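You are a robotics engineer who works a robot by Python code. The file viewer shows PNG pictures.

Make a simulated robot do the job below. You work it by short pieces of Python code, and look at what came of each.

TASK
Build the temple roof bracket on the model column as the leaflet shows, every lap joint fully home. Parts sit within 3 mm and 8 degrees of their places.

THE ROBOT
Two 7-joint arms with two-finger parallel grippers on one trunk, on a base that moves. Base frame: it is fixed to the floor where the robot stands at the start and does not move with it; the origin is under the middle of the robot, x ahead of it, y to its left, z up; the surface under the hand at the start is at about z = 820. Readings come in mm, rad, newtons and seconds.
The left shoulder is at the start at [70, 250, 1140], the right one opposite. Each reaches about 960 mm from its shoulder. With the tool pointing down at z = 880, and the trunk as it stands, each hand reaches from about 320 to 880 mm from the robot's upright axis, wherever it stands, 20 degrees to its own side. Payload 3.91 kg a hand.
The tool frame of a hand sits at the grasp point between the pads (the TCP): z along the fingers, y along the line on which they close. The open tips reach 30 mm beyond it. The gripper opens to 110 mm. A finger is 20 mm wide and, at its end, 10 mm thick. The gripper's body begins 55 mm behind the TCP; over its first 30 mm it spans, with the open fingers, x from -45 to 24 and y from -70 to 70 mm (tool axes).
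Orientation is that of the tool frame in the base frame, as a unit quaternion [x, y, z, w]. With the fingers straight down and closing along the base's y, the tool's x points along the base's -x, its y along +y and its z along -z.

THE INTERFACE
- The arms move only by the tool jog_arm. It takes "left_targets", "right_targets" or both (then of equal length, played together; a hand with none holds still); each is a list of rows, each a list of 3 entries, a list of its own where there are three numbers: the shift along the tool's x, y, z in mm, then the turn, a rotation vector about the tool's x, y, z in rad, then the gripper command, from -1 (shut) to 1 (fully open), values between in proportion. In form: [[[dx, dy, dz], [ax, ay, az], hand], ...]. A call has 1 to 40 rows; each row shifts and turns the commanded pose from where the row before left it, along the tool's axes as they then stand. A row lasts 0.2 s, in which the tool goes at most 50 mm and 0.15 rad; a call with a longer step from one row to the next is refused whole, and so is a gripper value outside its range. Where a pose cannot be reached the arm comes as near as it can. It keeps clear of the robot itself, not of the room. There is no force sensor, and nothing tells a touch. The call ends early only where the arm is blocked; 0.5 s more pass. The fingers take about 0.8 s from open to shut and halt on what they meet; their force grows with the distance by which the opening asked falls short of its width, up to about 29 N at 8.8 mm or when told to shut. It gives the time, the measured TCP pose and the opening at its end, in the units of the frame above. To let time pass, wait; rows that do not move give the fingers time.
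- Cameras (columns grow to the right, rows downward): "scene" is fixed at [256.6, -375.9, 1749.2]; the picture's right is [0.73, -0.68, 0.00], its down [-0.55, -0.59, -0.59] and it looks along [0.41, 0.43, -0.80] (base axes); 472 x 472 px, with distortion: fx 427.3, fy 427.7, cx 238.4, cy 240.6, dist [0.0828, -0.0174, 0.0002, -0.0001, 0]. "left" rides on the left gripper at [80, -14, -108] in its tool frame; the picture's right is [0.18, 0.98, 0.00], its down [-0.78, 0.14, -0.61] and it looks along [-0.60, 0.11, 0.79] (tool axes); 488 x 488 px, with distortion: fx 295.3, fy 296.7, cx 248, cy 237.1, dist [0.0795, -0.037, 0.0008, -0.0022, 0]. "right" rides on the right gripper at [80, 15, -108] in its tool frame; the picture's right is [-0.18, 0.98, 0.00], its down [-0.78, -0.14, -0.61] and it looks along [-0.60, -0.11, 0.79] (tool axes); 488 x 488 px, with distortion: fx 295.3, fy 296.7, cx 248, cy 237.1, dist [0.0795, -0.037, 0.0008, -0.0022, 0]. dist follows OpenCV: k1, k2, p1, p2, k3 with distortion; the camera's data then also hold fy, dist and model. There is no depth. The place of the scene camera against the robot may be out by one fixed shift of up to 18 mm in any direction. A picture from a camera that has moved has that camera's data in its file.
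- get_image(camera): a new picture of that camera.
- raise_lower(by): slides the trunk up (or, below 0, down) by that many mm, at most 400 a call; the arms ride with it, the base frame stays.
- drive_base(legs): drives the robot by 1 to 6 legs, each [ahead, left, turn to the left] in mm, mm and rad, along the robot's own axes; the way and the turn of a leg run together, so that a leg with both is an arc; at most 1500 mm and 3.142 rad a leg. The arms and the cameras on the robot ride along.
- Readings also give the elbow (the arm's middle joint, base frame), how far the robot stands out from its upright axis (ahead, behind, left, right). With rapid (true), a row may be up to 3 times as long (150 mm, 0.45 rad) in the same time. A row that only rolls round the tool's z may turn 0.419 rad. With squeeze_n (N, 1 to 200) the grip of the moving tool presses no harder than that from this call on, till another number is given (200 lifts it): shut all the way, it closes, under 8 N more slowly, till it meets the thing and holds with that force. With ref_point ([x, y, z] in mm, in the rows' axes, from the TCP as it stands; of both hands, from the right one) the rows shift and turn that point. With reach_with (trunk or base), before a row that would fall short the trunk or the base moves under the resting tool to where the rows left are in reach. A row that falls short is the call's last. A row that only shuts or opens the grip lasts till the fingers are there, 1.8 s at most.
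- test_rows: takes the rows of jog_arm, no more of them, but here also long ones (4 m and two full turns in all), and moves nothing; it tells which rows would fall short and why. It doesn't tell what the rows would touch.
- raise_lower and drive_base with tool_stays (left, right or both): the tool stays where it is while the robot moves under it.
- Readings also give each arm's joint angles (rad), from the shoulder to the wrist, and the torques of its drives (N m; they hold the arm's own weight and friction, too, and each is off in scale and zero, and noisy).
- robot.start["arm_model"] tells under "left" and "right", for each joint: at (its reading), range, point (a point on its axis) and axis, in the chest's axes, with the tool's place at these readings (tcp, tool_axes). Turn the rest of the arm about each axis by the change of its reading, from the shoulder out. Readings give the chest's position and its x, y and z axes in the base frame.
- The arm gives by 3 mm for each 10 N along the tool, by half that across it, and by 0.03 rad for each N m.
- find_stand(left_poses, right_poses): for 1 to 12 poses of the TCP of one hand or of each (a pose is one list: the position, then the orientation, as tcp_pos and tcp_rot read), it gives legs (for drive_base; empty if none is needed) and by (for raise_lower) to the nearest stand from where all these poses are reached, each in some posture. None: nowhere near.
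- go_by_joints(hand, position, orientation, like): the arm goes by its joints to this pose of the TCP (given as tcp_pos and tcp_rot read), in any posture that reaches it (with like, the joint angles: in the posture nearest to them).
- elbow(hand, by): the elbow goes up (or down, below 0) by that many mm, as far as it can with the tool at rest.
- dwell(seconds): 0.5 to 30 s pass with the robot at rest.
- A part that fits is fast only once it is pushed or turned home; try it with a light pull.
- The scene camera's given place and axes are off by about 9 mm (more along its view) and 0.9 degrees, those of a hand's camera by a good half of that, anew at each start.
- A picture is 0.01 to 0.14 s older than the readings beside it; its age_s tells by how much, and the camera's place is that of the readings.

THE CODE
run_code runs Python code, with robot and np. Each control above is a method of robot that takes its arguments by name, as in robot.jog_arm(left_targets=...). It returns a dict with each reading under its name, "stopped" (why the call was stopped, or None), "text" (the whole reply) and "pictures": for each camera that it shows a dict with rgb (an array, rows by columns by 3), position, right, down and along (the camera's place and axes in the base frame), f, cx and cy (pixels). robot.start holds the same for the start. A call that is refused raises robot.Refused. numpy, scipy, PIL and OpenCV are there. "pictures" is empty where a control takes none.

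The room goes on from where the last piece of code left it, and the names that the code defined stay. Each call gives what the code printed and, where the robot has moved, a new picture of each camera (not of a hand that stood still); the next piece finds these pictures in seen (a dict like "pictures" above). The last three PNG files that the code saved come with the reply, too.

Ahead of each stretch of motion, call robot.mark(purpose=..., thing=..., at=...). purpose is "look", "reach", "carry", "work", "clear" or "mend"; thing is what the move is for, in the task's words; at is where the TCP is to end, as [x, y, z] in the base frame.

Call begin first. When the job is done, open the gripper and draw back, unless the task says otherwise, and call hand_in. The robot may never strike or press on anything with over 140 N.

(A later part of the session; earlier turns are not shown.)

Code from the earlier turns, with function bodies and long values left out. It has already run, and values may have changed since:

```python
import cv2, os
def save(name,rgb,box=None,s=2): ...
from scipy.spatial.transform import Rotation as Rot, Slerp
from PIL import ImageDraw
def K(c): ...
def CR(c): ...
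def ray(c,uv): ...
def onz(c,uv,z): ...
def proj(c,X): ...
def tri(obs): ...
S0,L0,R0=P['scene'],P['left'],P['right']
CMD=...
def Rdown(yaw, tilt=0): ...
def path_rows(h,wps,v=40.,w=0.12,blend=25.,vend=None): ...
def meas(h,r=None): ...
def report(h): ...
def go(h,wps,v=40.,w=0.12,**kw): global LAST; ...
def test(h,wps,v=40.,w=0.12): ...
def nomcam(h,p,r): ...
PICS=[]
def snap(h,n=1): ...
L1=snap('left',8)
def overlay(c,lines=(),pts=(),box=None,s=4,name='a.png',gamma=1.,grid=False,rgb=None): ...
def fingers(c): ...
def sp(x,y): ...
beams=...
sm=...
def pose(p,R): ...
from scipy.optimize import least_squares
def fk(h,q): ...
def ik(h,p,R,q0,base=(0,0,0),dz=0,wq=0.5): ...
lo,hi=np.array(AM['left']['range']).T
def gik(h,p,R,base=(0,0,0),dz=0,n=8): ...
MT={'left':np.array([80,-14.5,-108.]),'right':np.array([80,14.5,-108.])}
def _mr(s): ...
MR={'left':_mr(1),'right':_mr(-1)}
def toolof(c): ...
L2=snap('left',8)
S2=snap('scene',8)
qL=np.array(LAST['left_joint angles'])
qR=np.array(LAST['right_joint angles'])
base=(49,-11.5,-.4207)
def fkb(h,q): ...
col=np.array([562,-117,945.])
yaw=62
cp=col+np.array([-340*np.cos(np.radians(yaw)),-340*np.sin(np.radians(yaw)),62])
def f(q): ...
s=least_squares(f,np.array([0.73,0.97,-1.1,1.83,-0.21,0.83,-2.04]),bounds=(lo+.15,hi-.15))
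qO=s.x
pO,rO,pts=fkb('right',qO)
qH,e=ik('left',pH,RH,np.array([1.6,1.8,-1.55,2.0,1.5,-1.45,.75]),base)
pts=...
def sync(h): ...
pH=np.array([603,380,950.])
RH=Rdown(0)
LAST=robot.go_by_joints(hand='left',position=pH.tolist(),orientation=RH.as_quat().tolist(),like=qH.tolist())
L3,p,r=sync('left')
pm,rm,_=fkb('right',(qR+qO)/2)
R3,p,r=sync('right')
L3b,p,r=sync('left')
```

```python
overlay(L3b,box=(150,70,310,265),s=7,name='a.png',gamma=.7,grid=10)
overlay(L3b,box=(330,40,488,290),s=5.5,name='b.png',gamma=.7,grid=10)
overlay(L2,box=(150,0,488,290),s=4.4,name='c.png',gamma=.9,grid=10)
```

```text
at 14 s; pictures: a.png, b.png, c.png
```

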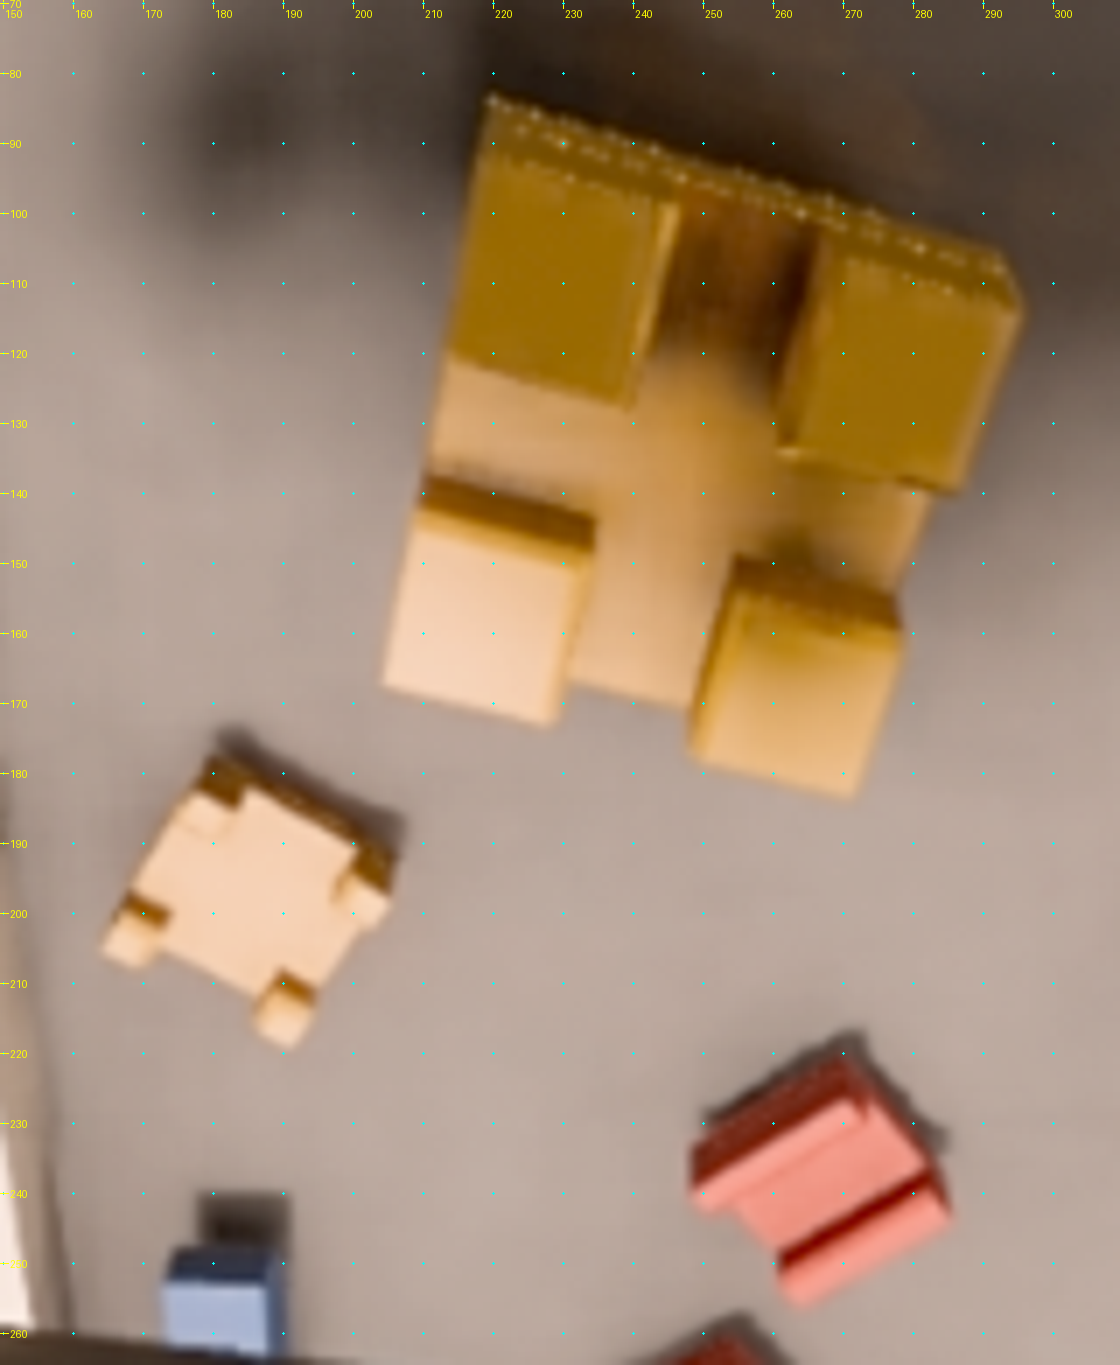

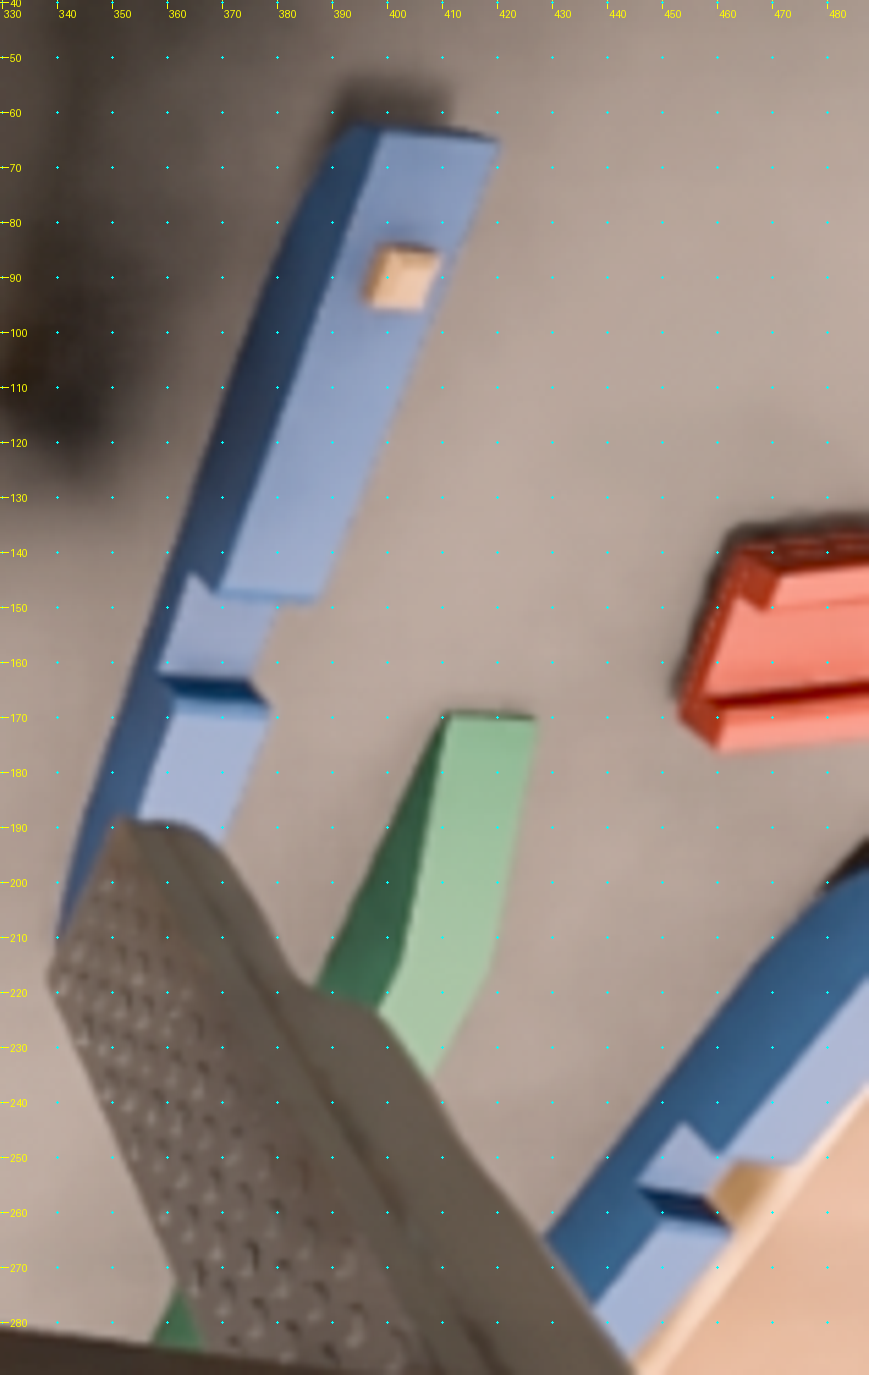

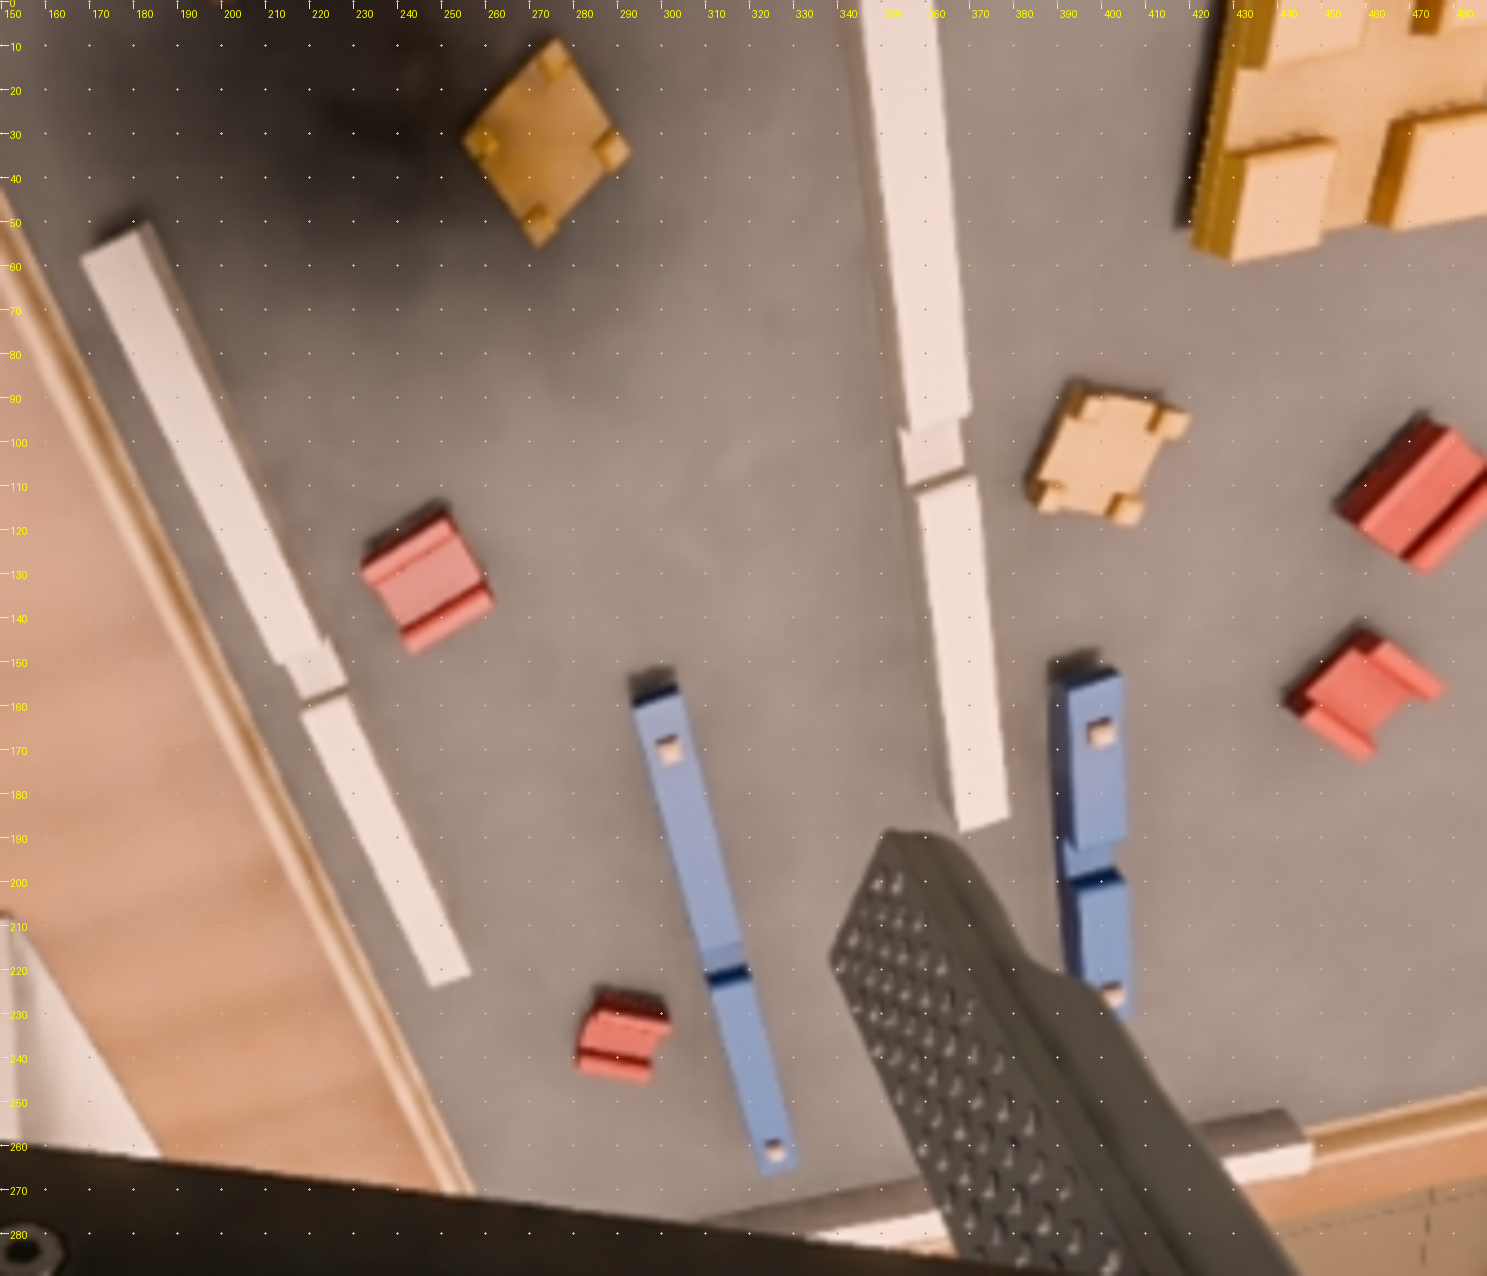

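```python
overlay(L3b,box=(90,140,160,220),s=9,name=None,gamma=.7,grid=10).save('a.png')
overlay(L3b,box=(325,175,395,255),s=9,name=None,gamma=.7,grid=10).save('b.png')
def corr(c,m,n=None):
    # m: mount error (camera axes), n: error of this one picture
    d=dict(c);R=CR(c);m=np.array(m,float)+(0 if n is None else np.array(n))
    d['position']=np.array(c['position'])+R@m[:3];R=R@Rot.from_rotvec(m[3:]/1000).as_matrix()
    d['right'],d['down'],d['along']=R.T;return d
obs={'bNL':[(L3b,(218.6,92)),(L1,(196.4,199.4))],'bNR':[(L3b,(295.6,114.1)),(L1,(235.8,207.9))],
'bFL':[(L3b,(204,167.6)),(L1,(191.4,232.3)),(L2,(429.6,59.2))],'bFR':[(L3b,(271.7,183.7)),(L1,(228.2,239.1))],
'y1a':[(L3b,(163.9,205.3)),(L1,(170.5,248.2)),(L2,(384.8,116.4))],'y1b':[(L3b,(191.4,219.6)),(L1,(185.8,254.6)),(L2,(408,119.2))],'y1c':[(L3b,(205.6,198.1)),(L2,(420.1,93.5))],
'Ca':[(L3b,(172.9,252.6)),(L2,(391.9,156))],'Cb':[(L3b,(187.6,252.9)),(L2,(404.8,153))],
'Ba':[(L3b,(399,63.2)),(L1,(283.8,186.4))],'Bb':[(L3b,(420.5,65)),(L1,(294.4,187))],
'Wa':[(L3b,(85.3,6.7)),(L1,(138.8,167))],'Wb':[(L3b,(110.7,8.3)),(L1,(150.2,167.3))]}
fing=[([10,54.9,30],(351,188.5)),([-10,54.9,30],(338,217.3)),([10,-54.9,30],(136,153.5)),([-10,-54.9,30],(138.5,188))]
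names=list(obs);X0=np.array([tri(obs[k])[0] for k in names]);ids=[L1['id'],L2['id'],L3b['id']]
def f(x,wf=1):
    m=x[:6];n=x[6:24].reshape(3,6);X=x[24:].reshape(-1,3);r=[]
    cs={i:corr(PICS[i],m,n[j]) for j,i in enumerate(ids)}
    for k,Xk in zip(names,X):
        for c,uv in obs[k]: r+=list((proj(cs[c['id']],Xk)-uv)/.4)
    p,R=toolof(L3b);c=corr(L3b,m)
    for T,uv in fing: r+=list(wf*(proj(c,p+R.apply(T))-uv)/1.5)
    return np.r_[r,m/[4,4,4,7,7,7],(n/[.5,.5,.5,1.5,1.5,1.5]).ravel()]
for wf in (0,1):
    s=least_squares(f,np.r_[np.zeros(24),X0.ravel()],args=(wf,));print(wf,s.cost,s.x[:6],'tool',MR['left']@s.x[:3],MR['left']@s.x[3:6]);print(s.x[6:24].reshape(3,6))
for k,Xk in zip(names,s.x[24:].reshape(-1,3)):print(k,Xk)
print(s.fun[-32:-24]*1.5)
mL=s.x[:6]
```

```text
0 36.66977847126154 [-2.29 -6.4  -5.   -5.69 -6.89  3.39] tool [ 7.58 -3.7  -0.01] [ 2.27 -6.19  6.91]
[[-0.3   0.3  -0.35  0.22 -1.09 -1.41]
 [ 0.28 -0.07 -0.15  0.41  0.99  0.24]
 [-0.02 -0.34  0.42 -0.88 -0.22  1.33]]
1 45.883966223574724 [ 1.78  3.97  1.35 -4.89 -3.16  6.3 ] tool [-3.58  2.46 -1.38] [-2.24 -4.56  6.91]
[[-0.45  0.26 -0.51  0.71 -1.76 -1.18]
 [ 0.44 -0.18 -0.34  0.88  1.8   0.25]
 [-0.09 -0.25  0.72 -1.42 -0.38  1.15]]
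bNL [573.8  356.89 854.51]
bNR [577.63 408.39 855.13]
bFL [623.36 352.52 860.38]
bFR [626.8  403.68 860.79]
y1a [672.86 320.65 842.6 ]
y1b [681.93 344.62 844.3 ]
y1c [658.38 355.01 843.32]
Ca [721.69 329.82 845.6 ]
Cb [720.9  343.71 845.15]
Ba [541.09 465.94 843.73]
Bb [539.89 479.96 843.04]
Wa [547.09 279.55 844.59]
Wb [545.26 292.97 843.65]
[-0.06 -0.72 -0.79  1.44  0.68 -0.66  0.67  1.16]
at 14 s; pictures: a.png, b.png
```

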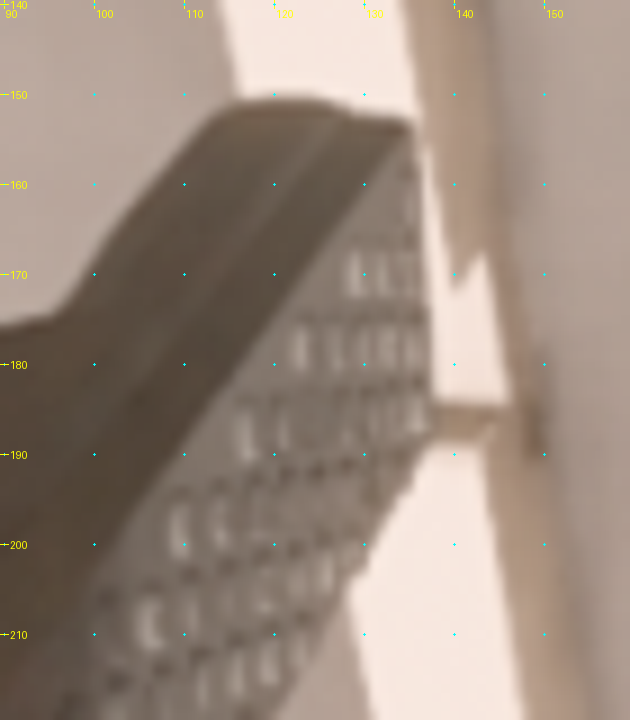

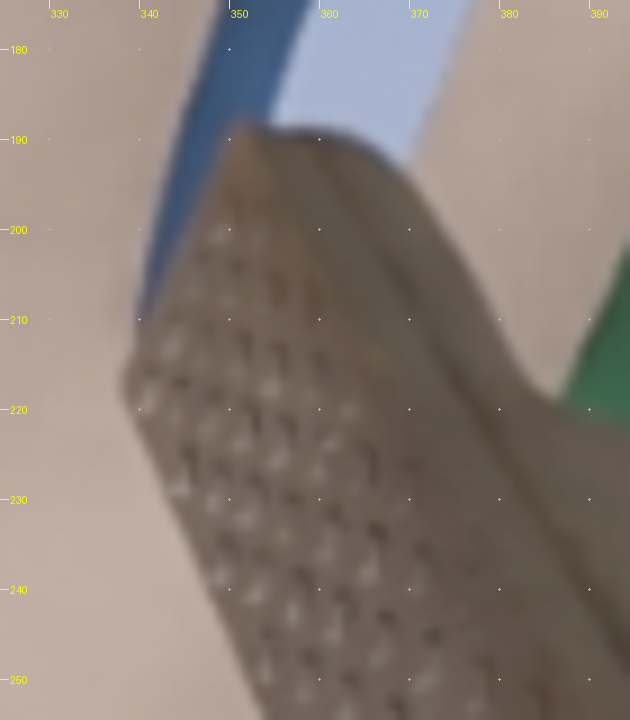

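```python
lib=r'''
from scipy.spatial import ConvexHull
from scipy.ndimage import map_coordinates, gaussian_filter
def box(x0,x1,y0,y1,z0,z1): return np.array([[x,y,z] for x in(x0,x1) for y in(y0,y1) for z in(z0,z1)],float)
def prism(pr,y0,y1): return np.array([[x,y,z] for x,z in pr for y in(y0,y1)],float)
def sq(h,z,cx=0,cy=0): return [[cx+a*h,cy+b*h,z] for a in(-1,1) for b in(-1,1)]
def peg(cx,w,z0,h,c): return np.array(sq(w/2,z0,cx)+sq(w/2,z0+h-c,cx)+sq(w/2-c,z0+h,cx),float)
def ear(sx,sy,i,o,z0,z1,c):
    return np.array([[sx*x,sy*y,z] for (x,y,z) in [(a,b,zz) for zz in(z0,z1-c) for a in(i,o) for b in(i,o)]+[(a,b,z1) for a in(i+c,o) for b in(i+c,o)]],float)
def mirx(v): return v*np.array([-1,1,1.])
def geom(k,D):
    W,H,n,c=D['W']/2,D['H'],D['N']/2,D['c']
    if k in('white','blue','blueL'):
        L=D['L'+k]/2
        pr=[(n,0),(n,H-c),(n+c,H),(L,H)]+([(L,0)] if k=='white' else [(L,D['he']),(L-D['lc']*.45,D['he']*.3),(L-D['lc'],0)])
        a=prism(pr,-W,W);o=[a,mirx(a),box(-n,n,-W,W,0,D['hn'])]
        if k!='white': o+=[peg(s*D['aL' if k=='blueL' else 'a'],D['pw'],H,D['ph'],D['pc']) for s in(-1,1)]
        return o
    if k=='green':
        L=D['Lgreen']/2;a=prism([(n+c,0),(n,c),(n,H),(L,H),(L,D['he']),(L-D['lc']*.45,D['he']*.3),(L-D['lc'],0)],-W,W)
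        return [a,mirx(a),box(-n,n,-W,W,D['hn'],H)]+[peg(s*D['ag'],D['pw'],H,D['ph'],D['pc']) for s in(-1,1)]
    if k in('brown','beak'):
        L=D['L'+k]/2;g=D['ag']
        a=prism([(n+c,0),(n,c),(n,H),(g-n,H),(g-n,c),(g-n-c,0)],-W,W)
        b=prism([(g+n+c,0),(g+n,c),(g+n,H)]+([(L,H),(L,0)] if k=='brown' else [(D['kb'],H),(L,D['kh']),(L,0)]),-W,W)
        return [a,mirx(a),b,mirx(b)]+[box(s*g-n,s*g+n,-W,W,D['hn'],H) for s in(-1,0,1)]
    if k=='big':
        o=D['Bw']/2;return [np.array(sq(D['Bb']/2,0)+sq(o,D['Bt'])+sq(o,D['Bf']),float)]+[ear(a,b,D['Bs']/2,o,D['Bf'],D['Bh'],D['Bc']) for a in(-1,1) for b in(-1,1)]
    if k in('red','yel'):
        o=D['Sw']/2;r=[np.array(sq(D['Sb']/2,0)+sq(o,D['St'])+sq(o,D['Sf']),float)];i=D['Ss']/2;cc=D['Sc']
        if k=='yel': return r+[ear(a,b,i,o,D['Sf'],D['Sh'],cc) for a in(-1,1) for b in(-1,1)]
        e=prism([(i,D['Sf']),(i,D['Sh']-cc),(i+cc,D['Sh']),(o,D['Sh']),(o,D['Sf'])],-o,o)[:,[1,0,2]]
        return r+[e,e*np.array([1,-1,1.])]
    if k=='col':
        an=np.arange(24)*np.pi/12;cy=lambda r,z0,z1:np.array([[r*np.cos(a),r*np.sin(a),z] for a in an for z in(z0,z1)])
        h=D['Pw']/2;z=-D['Ch']
        return [peg(0,D['Cp'],0,D['Cph'],D['Cpc']),cy(D['Cr'],z,0),box(-h,h,-h,h,z-D['Ph'],z),cy(D['Cr2'],z,z+D['Ch2'])]
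    if k=='pads':
        w=D['_w']/2+D['Fo'];fx=D['Fx']/2
        return [box(-fx,fx,s*w,s*(w+3),-45,D['Fz']) for s in(-1,1)]+[box(-11.5,11.5,s*(w+3),s*(w+10.5),-55,30.5) for s in(-1,1)]+[box(-12,12,s*(w+3),s*(w+19),-55,12) for s in(-1,1)]+[box(-45,27,-85,85,-90,-54)]
KD={'white':'W H N c hn Lwhite','blue':'W H N c hn Lblue he lc a pw ph pc','blueL':'W H N c hn LblueL he lc aL pw ph pc','green':'W H N c hn Lgreen he lc ag pw ph pc',
'brown':'W H N c hn Lbrown ag','beak':'W H N c hn Lbeak ag kb kh','big':'Bw Bb Bt Bf Bs Bh Bc','red':'Sw Sb St Sf Ss Sh Sc','yel':'Sw Sb St Sf Ss Sh Sc','col':'Cp Cph Cpc Cr Ch Pw Ph Cr2 Ch2','pads':'Fo Fx Fz'}
KD={k:v.split() for k,v in KD.items()}
def hull(v):
    h=ConvexHull(v);eq=h.equations;E=set()
    for i,s in enumerate(h.simplices):
        for j in range(3):
            if eq[i,:3]@eq[h.neighbors[i,j],:3]<0.9995: E.add(tuple(sorted(np.delete(s,j))))
    _,ix=np.unique(np.round(eq,4),axis=0,return_index=True)
    return eq[ix],sorted(E)
def pj(c,R,t,X):
    Y=(X-t)@R;z=np.maximum(Y[:,2],1e-3);x=Y[:,0]/z;y=Y[:,1]/z;r=x*x+y*y;k1,k2,p1,p2=c['dist'][:4];g=1+k1*r+k2*r*r
    return np.c_[c['f']*(x*g+2*p1*x*y+p2*(r+2*x*x))+c['cx'],c['fy']*(y*g+p1*(r+2*y*y)+2*p2*x*y)+c['cy']]
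def rv(v): return cv2.Rodrigues(np.asarray(v,float))[0]
def prot(p): return rv(np.radians([p[4],p[5],0.]))@rv([0,0,np.radians(p[3])])
def campose(c,V):
    R=c['_R'];t=c['_t'];n=V['n%d'%c['id']]
    if c['h']!='scene':   # picture noise acts at the tool, in base axes
        p0=t-R@MR[c['h']].T@MT[c['h']];Dn=rv(n[3:]/1000);t=p0+n[:3]+Dn@(t-p0);R=Dn@R
    m=V['m'+c['h']];return R@rv(m[3:]/1000),t+R@m[:3]
def toolpose(c,V):
    n=V['n%d'%c['id']];R=c['_R']@MR[c['h']].T;return rv(n[3:]/1000)@R,c['_t']-R@MT[c['h']]+n[:3]
FLIP=np.diag([-1.,1,-1])
def objpose(o,V):
    if o['how']=='tool': return toolpose(o['cam'],V)
    p=V[o['key']]
    if o['how']=='tray': return prot(p),p[:3]+[0,0,V['floor'][0]]
    if o['how']=='free': return prot(p),p[:3]
    if o['how']=='held':   # pose in the tool frame turned upright
        R,t=toolpose(o['cam'],V);R=R@FLIP;return R@prot(p),t+R@p[:3]
def objdeps(o):
    d=['d'+x for x in KD[o['kind']]]
    if o['how']!='tool': d.append(o['key'])
    if o['how']=='tray': d.append('floor')
    if o['how'] in('tool','held'): d.append('n%d'%o['cam']['id'])
    return d
def dims(V,o=None):
    D={k[1:]:v[0] for k,v in V.items() if k[0]=='d'}
    if o is not None and o['kind']=='pads': D['_w']=o.get('w',o['cam']['w'])
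    return D
def reg(c):
    if 'id' not in c: c['id']=len(PICS);PICS.append(c)
    if '_R' not in c: c['_R']=CR(c);c['_t']=np.array(c['position'],float);c['_im']=c['rgb'].astype(np.float32)
    V.setdefault('n%d'%c['id'],np.zeros(6));return c
def cast(pieces,o,d):
    N=len(d);T=np.full(N,1e9);NN=np.zeros((N,3));ID=np.full(N,-1)
    for oi,eq,cen,rad in pieces:
        v=cen-o;b=d@v;m=np.where((v@v-b*b<rad*rad)&(b>-rad))[0]
        if not len(m): continue
        den=d[m]@eq[:,:3].T;num=-(eq[:,:3]@o+eq[:,3]);den[np.abs(den)<1e-12]=1e-12;t=num/den
        te=np.where(den<0,t,-1e9);j=te.argmax(1);te=te.max(1);tx=np.where(den>0,t,1e9).min(1)
        ok=(te<tx)&(te>0)&(te<T[m]);mm=m[ok];T[mm]=te[ok];NN[mm]=eq[j[ok],:3];ID[mm]=oi
    return T,NN,ID
def rays(c,R,uv):
    n=cv2.undistortPoints(uv.reshape(-1,1,2),K(c),np.array(c['dist'],float)).reshape(-1,2)
    d=np.c_[n,np.ones(len(n))]@R.T;return d/np.linalg.norm(d,axis=1)[:,None]
def samples(c,objs,step=2.,gap=1.6,only=None):
    R,t=campose(c,V);pieces=[];G=[];Hh,Ww=c['rgb'].shape[:2]
    for oi,o in enumerate(objs):
        Ro,to=objpose(o,V);g=geom(o['kind'],dims(V,o));gg=[]
        for v in g:
            w=v@Ro.T+to;eq,E=hull(w);cen=w.mean(0);pieces.append((oi,eq,cen,np.linalg.norm(w-cen,axis=1).max()+.5));gg.append((v,w,E))
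        G.append(gg)
    out=[]
    for oi,o in enumerate(objs):
        if o.get('occ') or (only is not None and o.get('key') not in only): continue
        I=[];off=0
        for pi,(v,w,E) in enumerate(G[oi]):
            Y=(w-t)@R;uv=pj(c,R,t,w)
            for a,b in E:
                if o['kind']=='pads' and (pi>1 or max(abs(v[a,1]),abs(v[b,1]))>np.abs(v[:,1]).min()+1): continue
                if o['kind']=='col' and pi in(1,3) and abs(v[a,2]-v[b,2])>1 and False: continue
                if min(Y[a,2],Y[b,2])<20 or min(np.hypot(*Y[a,:2])/Y[a,2],np.hypot(*Y[b,:2])/Y[b,2])>1.6 and np.linalg.norm(w[a]-w[b])<40: continue
                l=min(np.linalg.norm(uv[a]-uv[b]),600)
                if l<2.4: continue
                m=min(1.5,l/2);ns=max(1,int((l-2*m)/step)+1)
                for s in (np.linspace(m/l,1-m/l,ns) if ns>1 else [.5]): I.append((off+a,off+b,s))
            off+=len(v)
        if not I: continue
        I=np.array(I);a=I[:,0].astype(int);b=I[:,1].astype(int);s=I[:,2:3]
        Wv=np.vstack([x[1] for x in G[oi]]);Lv=np.vstack([x[0] for x in G[oi]]);X=Wv[a]*(1-s)+Wv[b]*s;Xl=Lv[a]*(1-s)+Lv[b]*s
        uv=pj(c,R,t,X);e=Wv[b]-Wv[a];e/=np.linalg.norm(e,axis=1)[:,None];tg=pj(c,R,t,X+e*.1)-uv;tg/=np.linalg.norm(tg,axis=1)[:,None]+1e-12;nr=np.c_[-tg[:,1],tg[:,0]]
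        Y=(X-t)@R
        ok=(uv[:,0]>2)&(uv[:,0]<Ww-3)&(uv[:,1]>2)&(uv[:,1]<Hh-3)&(np.hypot(Y[:,0],Y[:,1])<1.25*Y[:,2])
        if not ok.any(): continue
        a,b,s,X,Xl,uv,nr=[z[ok] for z in(a,b,s,X,Xl,uv,nr)];dd=np.linalg.norm(X-t,axis=1)
        h=[cast(pieces,t,rays(c,R,uv+k*nr)) for k in(-gap,-.06,.06,gap)]
        same=lambda p,q,tol:(p[2]==q[2])&((p[2]<0)|(((p[1]*q[1]).sum(1)>.96)&(np.abs(p[0]-q[0])<tol)))
        vis=(np.abs(np.minimum(h[1][0],h[2][0])-dd)<1.0)&~same(h[1],h[2],1.5)&((h[1][2]==oi)|(h[2][2]==oi))
        px=dd/c['f'];clean=same(h[0],h[1],px*gap*8)&same(h[2],h[3],px*gap*8)
        w=np.where(clean,1.,0.)
        if o['kind'] not in('pads','col'):
            low=Xl[:,2]<(dims(V)['he']-.01 if o['kind'] in('blue','blueL','green') else .3)
            w=w*np.where(low,.0 if o['how']=='tray' else .3,1.)
        out.append(dict(c=c,o=o,a=a[vis],b=b[vis],s=s[vis],uv=uv[vis],nr=nr[vis],w0=w[vis],Xl=Xl[vis]))
    return out
def measure(B,rad,thr=5.):
    im=B['c']['_im'];ts=np.arange(-rad-1.5,rad+1.51,.25);uv,nr=B['uv'],B['nr'];tg=np.c_[nr[:,1],-nr[:,0]];pr=0
    if not len(uv): B['q']=uv;B['w']=B['w0'];return B
    for k in(-.8,0,.8):
        Q=uv[:,None]+ts[None,:,None]*nr[:,None]+k*tg[:,None]
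        pr=pr+np.stack([map_coordinates(im[...,j],[Q[...,1],Q[...,0]],order=1,mode='nearest') for j in range(3)],-1)/3
    g=np.linalg.norm(gaussian_filter(pr,(0,2.,0),order=(0,1,0),mode='nearest'),axis=2)*4
    pk=np.zeros_like(g,bool);pk[:,1:-1]=(g[:,1:-1]>=g[:,2:])&(g[:,1:-1]>g[:,:-2]);pk&=np.abs(ts)<=rad
    sc=np.where(pk,np.minimum(g,60)*np.exp(-.5*(ts/(rad*.7))**2),0);j=np.clip(sc.argmax(1),1,len(ts)-2);i=np.arange(len(j))
    y0,y1,y2=g[i,j-1],g[i,j],g[i,j+1];d=ts[j]+.25*np.clip(.5*(y0-y2)/np.minimum(y0-2*y1+y2,-1e-9),-1,1)
    B['q']=uv+d[:,None]*nr;B['w']=B['w0']*(sc[i,j]>0)*np.clip((y1-thr)/20,0,1);return B
def resid(B,V,cache=None):
    o=B['o'];R,t=campose(B['c'],V);Ro,to=objpose(o,V)
    if cache is None:
        Lv=np.vstack(geom(o['kind'],dims(V,o)));cache=Lv[B['a']]*(1-B['s'])+Lv[B['b']]*B['s']
    return ((pj(B['c'],R,t,cache@Ro.T+to)-B['q'])*B['nr']).sum(1),cache
def solve(views,free,rads=(4,2.5,1.5,1.2),sig=.7,only=None,extra=None,quiet=False,step=2.):
    # free: name -> (prior mean or None, sigmas; 0 = fixed)
    idx={};pm=[];ps=[]
    for k,(m,s) in free.items():
        s=np.broadcast_to(np.array(s,float),V[k].shape);m=V[k].copy() if m is None else np.broadcast_to(np.array(m,float),V[k].shape)
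        for j in range(len(s)):
            if s[j]>0: idx[k,j]=len(pm);pm.append(m[j]);ps.append(s[j])
    pm=np.array(pm);ps=np.array(ps);n=len(pm)
    for rad in rads:
        Bs=[measure(B,rad) for c,objs in views for B in samples(c,objs,step=step,only=only)];Bs=[B for B in Bs if (B['w']>0).sum()>0]
        for it in range(3):
            x=np.array([V[k][j] for k,j in idx]);A=np.diag(1/ps**2);g=(x-pm)/ps**2
            for B in Bs:
                r,cache=resid(B,V);B['r']=r;deps=set(objdeps(B['o'])+['m'+B['c']['h'],'n%d'%B['c']['id']]);cols=[kj for kj in idx if kj[0] in deps]
                if not cols: continue
                if it==0:
                    J=np.zeros((len(r),len(cols)))
                    for ci,(k,j) in enumerate(cols):
                        V[k][j]+=.01;J[:,ci]=(resid(B,V,None if k[0]=='d' else cache)[0]-r)/.01;V[k][j]-=.01
                    B['J']=J
                J=B['J'];w=B['w']/sig**2/(1+(r/(rad*.35))**2)*B['c'].get('wt',1.);ii=[idx[kj] for kj in cols]
                A[np.ix_(ii,ii)]+=J.T@(J*w[:,None]);g[ii]+=J.T@(w*r)
            if extra:
                r=extra(V);J=np.zeros((len(r),n))
                for (k,j),i in idx.items():
                    V[k][j]+=.01;J[:,i]=(extra(V)-r)/.01;V[k][j]-=.01
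                A+=J.T@J;g+=J.T@r
            dx=-np.linalg.solve(A,g)
            for (k,j),i in idx.items(): V[k][j]+=dx[i]
    sd=np.sqrt(np.diag(np.linalg.inv(A)));SD={k:np.zeros(len(V[k])) for k in free}
    for (k,j),i in idx.items(): SD[k][j]=sd[i]
    if not quiet:
        for c,objs in views:
            s=''
            for B in Bs:
                if B['c'] is c: r=resid(B,V)[0];s+=' %s:%d/%d,%.2f'%(B['o'].get('key','pads'),(B['w']>0).sum(),(B['w0']>0).sum(),np.sqrt((B['w']*r*r).sum()/B['w'].sum()))
            print(c['h'],c['id'],s)
    return SD
def show(c,objs,box=None,s=None,name='a.png',gamma=.8,around=None,pad=15,only=None):
    Bs=samples(c,objs,step=1.3,only=only)
    if around:
        uv=np.vstack([B['uv'] for B in Bs if B['o'].get('key') in around]);Hh,Ww=c['rgb'].shape[:2]
        box=(max(0,uv[:,0].min()-pad),max(0,uv[:,1].min()-pad),min(Ww,uv[:,0].max()+pad),min(Hh,uv[:,1].max()+pad))
    box=tuple(int(b) for b in(box or(0,0,488,300)))
    s=s or min(9,1300/(box[2]-box[0]),1000/(box[3]-box[1]))
    im=overlay(c,box=box,s=s,name=None,gamma=gamma);d=ImageDraw.Draw(im)
    for B in Bs:
        for q,w in zip(B['uv'],B['w0']):
            x,y=(q[0]+.5-box[0])*s-.5,(q[1]+.5-box[1])*s-.5;d.rectangle([x-.6,y-.6,x+.6,y+.6],fill='lime' if w>0 else 'magenta')
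    if name: im.save(name)
    return im
def tray(k): return dict(kind=KIND[k],how='tray',key='t'+k)
def pads(c,occ=True): return dict(kind='pads',how='tool',cam=c,occ=occ)
'''
exec(lib)
V={'mleft':mL.copy(),'mright':np.zeros(6),'mscene':np.zeros(6),'floor':np.array([824.])}
D0=dict(W=14,H=20,N=15,c=1.5,hn=10,Lwhite=216,Lblue=124,LblueL=196,Lgreen=124,Lbrown=184,Lbeak=226,he=10,lc=22,a=48,aL=84,ag=48,pw=7,ph=5,pc=1,kb=80,kh=4,
Bw=52,Bb=40,Bt=12,Bf=22,Bs=15,Bh=34,Bc=1.5,Sw=26,Sb=20,St=5,Sf=10,Ss=15,Sh=18,Sc=1,Cp=12,Cph=10,Cpc=1.5,Cr=21,Ch=58,Pw=138,Ph=16,Cr2=34,Ch2=6,Fo=0,Fx=20,Fz=30)
for k,v in D0.items(): V['d'+k]=np.array([float(v)])
for c in (L1,L2,L3b,S2,R0,R3): reg(c)
KIND=dict(blueA='blue',blueB='blue',blueC='blue',blueL='blueL',beak='beak',green='green',brown='brown',whiteA='white',whiteB='white',whiteC='white',y1='yel',y2='yel',big='big',**{'r%d'%i:'red' for i in range(1,9)})
def cc(c):
    R,t=campose(c,V);d=dict(c);d['position']=t;d['right'],d['down'],d['along']=R.T;return d
# scene camera from points known through the left camera
Xs=np.array([[600.3,380.4,858],[669.2,337.6,842],[546.2,286.3,844],[540.5,473,844],[721.3,336.8,844]]);us=np.array([sp(533,479),sp(677,483),sp(559,642),sp(352,447),sp(759,418)])
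tc=onz(cc(L1),(432,91),836);print(tc)
s=least_squares(lambda m:np.r_[((proj(corr(S2,m),Xs)-us)/.7).ravel(),m/[9,9,15,12,12,12]],np.zeros(6));print(s.x,s.fun[:10]);V['mscene']=s.x.copy()
for k,v in beams.items():
    X=onz(cc(S2),[sp(*q) for q in v],844);d=X[1]-X[0];V['t'+k]=np.r_[X.mean(0)[:2],0,np.degrees(np.arctan2(d[1],d[0])),0,0]
for k,v in sm.items(): V['t'+k]=np.r_[onz(cc(S2),sp(*v),858 if k=='big' else 841)[:2],0,0,0,0]
def ang(c,a,b,z=842):
    X=onz(cc(c),[a,b],z);d=X[1]-X[0];return np.degrees(np.arctan2(d[1],d[0]))
V['tbig'][3]=-5;V['ty1'][3]=ang(L3b,(176.7,182.9),(163.9,205.3));V['ty2'][3]=ang(L2,(276,8),(254,31))
V['tr4'][3]=ang(L3b,(263,256),(285,243));V['tr5'][3]=ang(L2,(443,160),(461,170));V['tr8'][3]=ang(L2,(243,148),(262,137));V['tr7'][3]=ang(L2,(281,243),(297,245))
V['tr3'][3]=ang(L3b,(461,175),(487,172));V['tr1'][3]=ang(L1,(371,123),(395,119));V['tr2'][3]=ang(L1,(293,126),(311,136));V['tr6'][3]=V['tr7'][3]
for k in KIND: print(k,V['t'+k][[0,1,3]])
TR=list(KIND)
show(L1,[tray(k) for k in TR]+[pads(L1,False)],name='a.png');show(L2,[tray(k) for k in TR]+[pads(L2,False)],name='b.png');show(L3b,[tray(k) for k in TR]+[pads(L3b,False)],name='c.png')
```

```text
[407.65 596.94 836.  ]
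[-3.86  0.12 -0.07 -6.19 -5.84 -8.56] [-0.21 -1.36  1.7  -2.72 -0.56  0.22 -0.09  1.71 -0.91  2.2 ]
blueA [677.61 601.99  -1.24]
blueB [601.31 479.27   2.88]
blueC [784.19 343.13   2.72]
blueL [792.66 230.26   4.9 ]
beak [722.41 539.8    2.49]
green [491.87 527.96 -82.01]
brown [509.77 239.32 -80.55]
whiteA [652.32 296.86   6.11]
whiteB [669.21 129.63   6.87]
whiteC [925.55 311.25 -87.64]
y1 [662.82 334.99 -23.31]
y2 [567.52 212.22 -64.22]
big [598.54 376.31  -5.  ]
r1 [429.39 547.06 108.66]
r2 [455.66 469.58  72.59]
r3 [586.22 557.45 107.39]
r4 [695.39 415.02 139.05]
r5 [746.19 407.27  49.59]
r6 [796.48 295.9   66.74]
r7 [817.32 191.49  66.74]
r8 [652.97 165.26 105.97]
at 14 s; pictures: a.png, b.png, c.png
```

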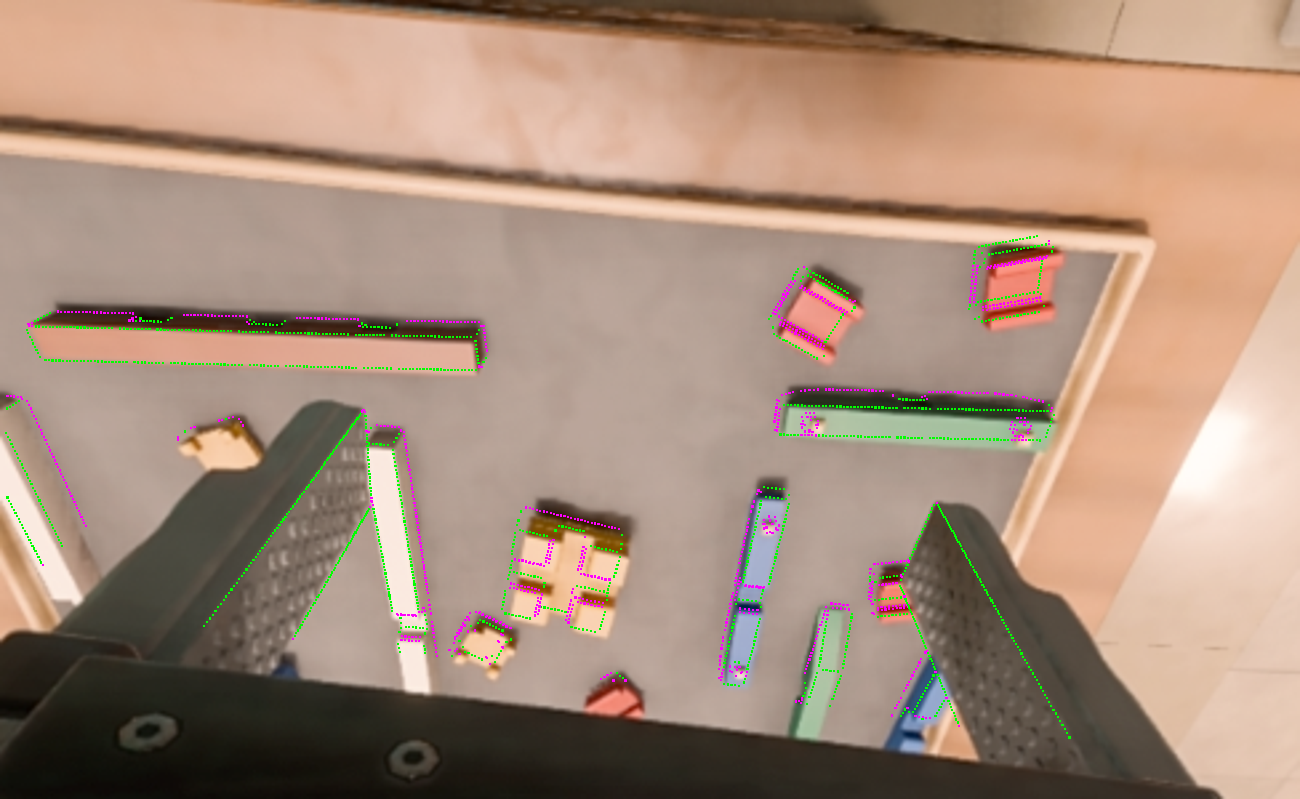

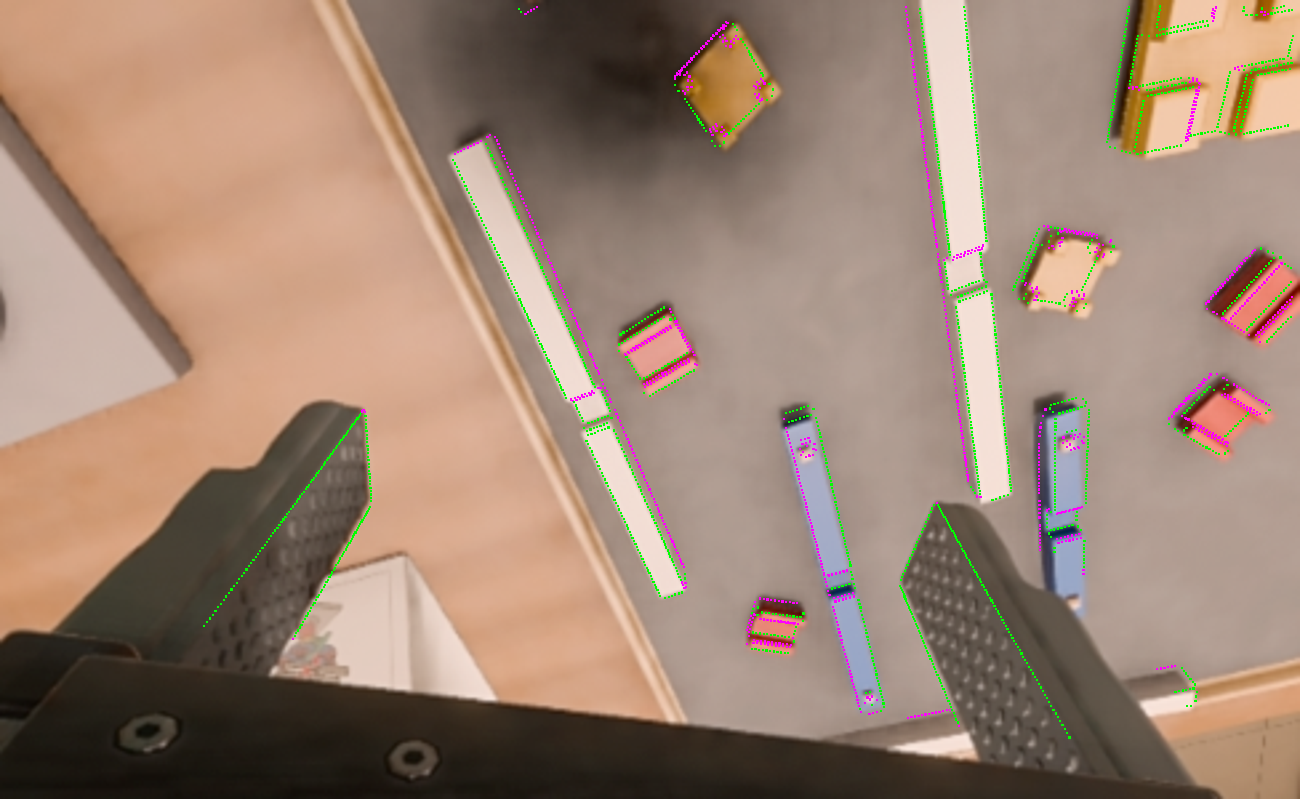

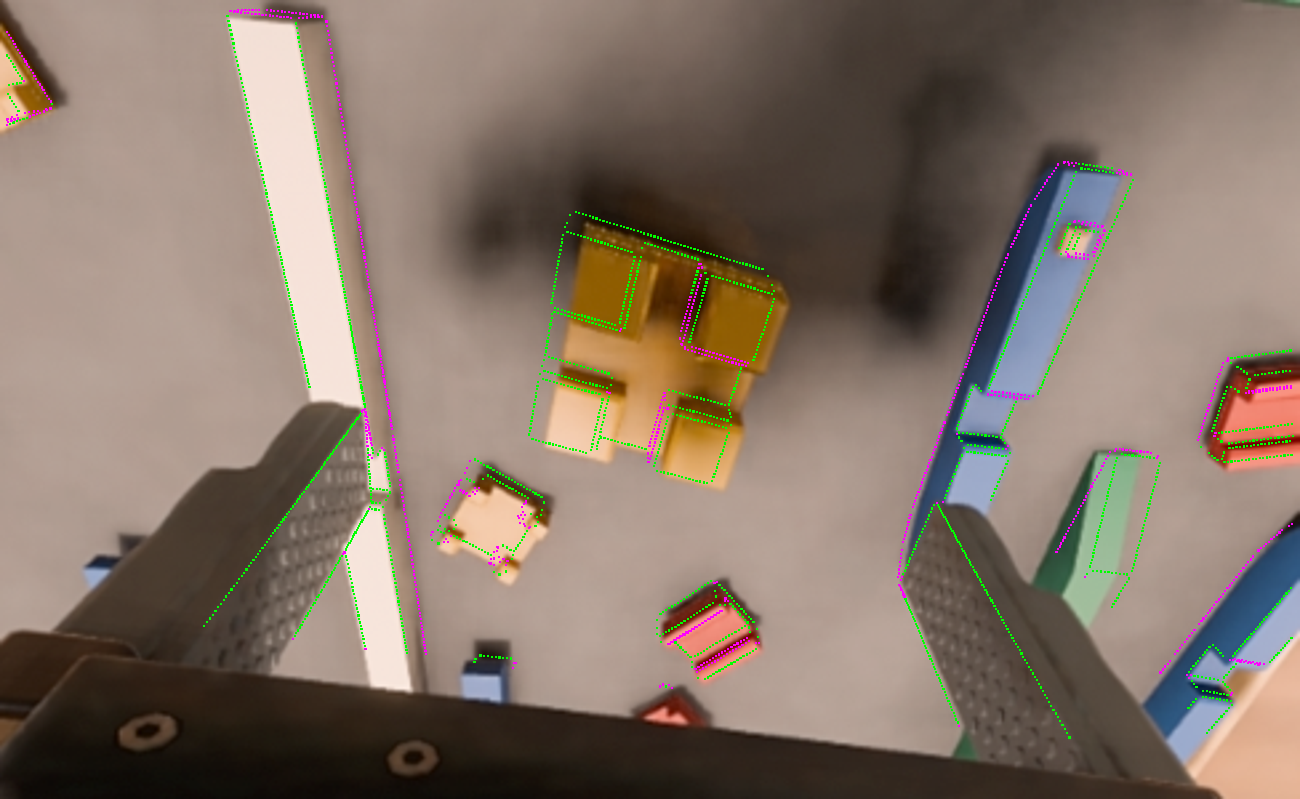

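```python
lib=lib.replace("w=np.where(clean,1.,0.)","w=np.where(clean,1.,THIN)");THIN=.2
exec(lib)
def coarse(views,key,span=6,st=1.,yaws=(-6,-3,0,3,6),axes=(0,1)):
    Bs=[B for c,objs in views for B in samples(c,objs,only=[key]) if len(B['uv'])]
    if not Bs: return
    for B in Bs:
        c=B['c']
        if '_g' not in c: c['_g']=[gaussian_filter(c['_im'],(.9,.9,0),order=o) for o in((0,1,0),(1,0,0))]
        B['cp']=campose(c,V)
    p0=V[key].copy();best=(-1,None);gx=np.arange(-span,span+.01,st)
    for dy in yaws:
        V[key]=p0.copy();V[key][3]+=dy;sc=np.zeros((len(gx),len(gx)))
        for B in Bs:
            Ro,to=objpose(B['o'],V);X=B['Xl']@Ro.T+to;uv=pj(B['c'],*B['cp'],X);J=[]
            for ax in axes:
                V[key][ax]+=1;R2_,t2=objpose(B['o'],V);V[key][ax]-=1;J.append(pj(B['c'],*B['cp'],B['Xl']@R2_.T+t2)-uv)
            Q=uv[None,None]+gx[:,None,None,None]*J[0]+gx[None,:,None,None]*J[1]
            g=np.stack([sum(map_coordinates(B['c']['_g'][a][...,j],[Q[...,1],Q[...,0]],order=1)*B['nr'][:,a] for a in(0,1)) for j in range(3)],-1)
            sc+=(np.minimum(np.linalg.norm(g,axis=-1),25)*np.minimum(B['w0']*2.5,1)).sum(-1)
        i,j=np.unravel_index(sc.argmax(),sc.shape)
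        if sc[i,j]>best[0]:
            p=V[key].copy();p[axes[0]]+=gx[i];p[axes[1]]+=gx[j];best=(sc[i,j],p)
    V[key]=best[1];return best[1]-p0
TO=lambda:[tray(k) for k in TR]
views=[(c,TO()+[pads(c,False)]) for c in(L1,L2,L3b)]
import time;t0=time.time()
for k in TR: print(k,coarse(views,'t'+k,span=7,yaws=(-6,-3,0,3,6) if KIND[k] in('red','yel','big') else(-2,-1,0,1,2)))
print(time.time()-t0)
```

```text
blueA [3. 2. 0. 2. 0. 0.]
blueB [ 0. -1.  0.  2.  0.  0.]
blueC [ 1. -1.  0.  2.  0.  0.]
blueL [-2. -1.  0.  1.  0.  0.]
beak [ 1. -2.  0.  2.  0.  0.]
green [ 3.  3.  0. -2.  0.  0.]
brown [ 1.  0.  0. -1.  0.  0.]
whiteA [1. 0. 0. 0. 0. 0.]
whiteB [-1. -2.  0.  0.  0.  0.]
whiteC [ 1. -1.  0. -2.  0.  0.]
y1 [4. 2. 0. 0. 0. 0.]
y2 [1. 1. 0. 3. 0. 0.]
big [2. 4. 0. 0. 0. 0.]
r1 [2. 6. 0. 0. 0. 0.]
r2 [2. 5. 0. 0. 0. 0.]
r3 [2. 3. 0. 0. 0. 0.]
r4 [ 1.  1.  0. -3.  0.  0.]
r5 [ 4.  2.  0. -6.  0.  0.]
r6 None
r7 [-3.  0.  0. -3.  0.  0.]
r8 [-1.  0.  0.  3.  0.  0.]
8.227880001068115
at 14 s; pictures: none, as the robot has not moved
```

```python
NS=[.5,.5,.5,1.2,1.2,1.2]
free={'t'+k:(None,[10,10,0,10,0,0]) for k in TR}
free.update({'mleft':(0,[4,4,4,7,7,7]),'mscene':(0,[9,9,15,12,12,12]),'floor':(824,5)})
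for c in(L1,L2,L3b): free['n%d'%c['id']]=(0,NS)
for k in 'W H N hn Lwhite Lblue LblueL Lgreen Lbrown Lbeak a aL ag pw ph kb kh Bw Bt Bf Bs Bh Sw St Sf Ss Sh he'.split(): free['d'+k]=(D0[k],3)
free['dFo']=(0,.3);free['dFx']=(20,.5);free['dFz']=(30,.3)
views=[(c,TO()+[pads(c,False)]) for c in(L1,L2,L3b)]
t0=time.time();SD=solve(views,free,rads=(3,2,1.5));print(time.time()-t0)
views.append((S2,TO()));S2['wt']=.5
SD=solve(views,free,rads=(2.5,1.5,1.2))
def rep(SD,keys=None):
    print(' '.join('%s=%.2f(%.2f)'%(k[1:],V[k][0],SD[k][0]) for k in SD if k[0]=='d'))
    for k in SD:
        if k[0]!='d' and (keys is None or k[0] in keys): print(k,V[k],SD[k])
rep(SD,'mfn')
show(L1,views[0][1],name='a.png');show(L2,views[1][1],name='b.png');show(L3b,views[2][1],name='c.png')
```

```text
left 3  tblueA:14/14,0.35 tblueB:108/108,0.31 tbeak:40/42,0.30 tgreen:144/144,0.30 tbrown:183/200,0.19 twhiteA:94/95,0.27 twhiteB:35/35,0.17 ty1:43/45,0.62 ty2:4/4,1.31 tbig:172/174,0.33 tr1:125/127,0.58 tr2:102/110,0.40 tr3:50/52,0.58 tr4:3/3,0.96 pads:202/215,0.29
left 4  tblueC:85/91,0.35 tblueL:145/148,0.37 twhiteA:209/218,0.17 twhiteB:209/216,0.25 twhiteC:9/9,0.31 ty1:96/97,0.42 ty2:94/95,0.36 tbig:210/237,0.43 tr4:110/111,0.33 tr5:81/83,0.31 tr7:81/83,0.40 tr8:105/105,0.70 pads:187/215,0.25
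left 9  tblueA:61/67,0.27 tblueB:199/211,0.27 tblueC:5/5,0.94 tbeak:55/60,0.15 twhiteA:229/234,0.16 ty1:106/119,0.45 ty2:44/64,0.74 tbig:394/427,0.34 tr3:112/122,0.40 tr4:114/130,0.44 pads:166/215,0.30
3.887887954711914
left 3  tblueA:14/14,0.35 tblueB:103/108,0.20 tbeak:39/42,0.27 tgreen:140/142,0.19 tbrown:182/200,0.19 twhiteA:90/95,0.22 twhiteB:36/36,0.17 ty1:44/47,0.44 ty2:4/6,0.77 tbig:161/174,0.25 tr1:117/127,0.49 tr2:102/112,0.41 tr3:46/52,0.44 tr4:4/4,0.75 pads:199/215,0.28
left 4  tblueC:81/92,0.25 tblueL:137/148,0.29 twhiteA:207/218,0.16 twhiteB:203/216,0.12 twhiteC:9/9,0.32 ty1:88/97,0.29 ty2:87/96,0.25 tbig:202/237,0.30 tr4:101/111,0.23 tr5:82/84,0.30 tr7:77/80,0.31 tr8:94/108,0.34 pads:184/215,0.24
left 9  tblueA:60/67,0.26 tblueB:193/211,0.23 tblueC:6/6,0.58 tbeak:55/60,0.15 twhiteA:227/234,0.14 ty1:110/122,0.47 ty2:55/67,0.54 tbig:381/427,0.29 tr3:109/124,0.52 tr4:113/132,0.37 pads:165/215,0.24
scene 6  tblueA:30/36,0.41 tblueB:29/38,0.22 tblueC:31/35,0.41 tblueL:51/59,0.25 tbeak:40/58,0.44 tgreen:20/38,0.22 tbrown:40/64,0.18 twhiteA:53/76,0.25 twhiteB:64/78,0.21 twhiteC:60/67,0.18 ty1:4/10,0.27 ty2:4/13,0.99 tbig:41/83,0.64 tr1:23/35,0.58 tr2:9/25,0.34 tr3:15/26,0.50 tr4:14/25,0.60 tr5:7/17,0.86 tr6:9/25,0.77 tr7:20/37,0.78 tr8:21/37,0.80
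W=14.09(0.05) H=20.77(0.94) N=15.03(0.24) hn=10.68(1.00) Lwhite=215.25(0.62) Lblue=123.50(0.47) LblueL=196.66(1.45) Lgreen=123.98(0.84) Lbrown=179.69(0.69) Lbeak=225.59(2.44) a=48.08(0.27) aL=82.99(0.89) ag=47.81(0.51) pw=6.13(0.24) ph=5.49(0.40) kb=79.26(1.51) kh=3.82(1.18) Bw=52.00(0.15) Bt=13.01(0.98) Bf=21.82(0.96) Bs=14.74(0.10) Bh=33.73(0.96) Sw=26.00(0.10) St=1.28(0.96) Sf=10.44(0.96) Ss=15.10(0.17) Sh=17.19(0.96) he=11.77(1.30) Fo=0.07(0.27) Fx=19.24(0.12) Fz=30.00(0.30)
mleft [ 0.54  4.37  1.92 -4.44  4.49  9.16] [0.23 0.29 0.82 1.33 1.34 0.86]
mscene [ 0.24  1.54  6.48  2.57 -1.51 -3.71] [3.9  4.57 4.07 3.78 3.44 2.15]
floor [822.79] [1.41]
n3 [-0.1  -0.51 -0.31 -0.75  0.87 -0.49] [0.42 0.39 0.39 0.89 1.06 0.91]
n4 [-0.31 -0.31  0.13 -0.49 -0.13  0.54] [0.39 0.42 0.39 1.01 1.04 0.87]
n9 [ 0.39  0.82  0.21  1.07  0.04 -0.21] [0.36 0.35 0.37 0.94 1.04 0.84]
at 14 s; pictures: a.png, b.png, c.png
```

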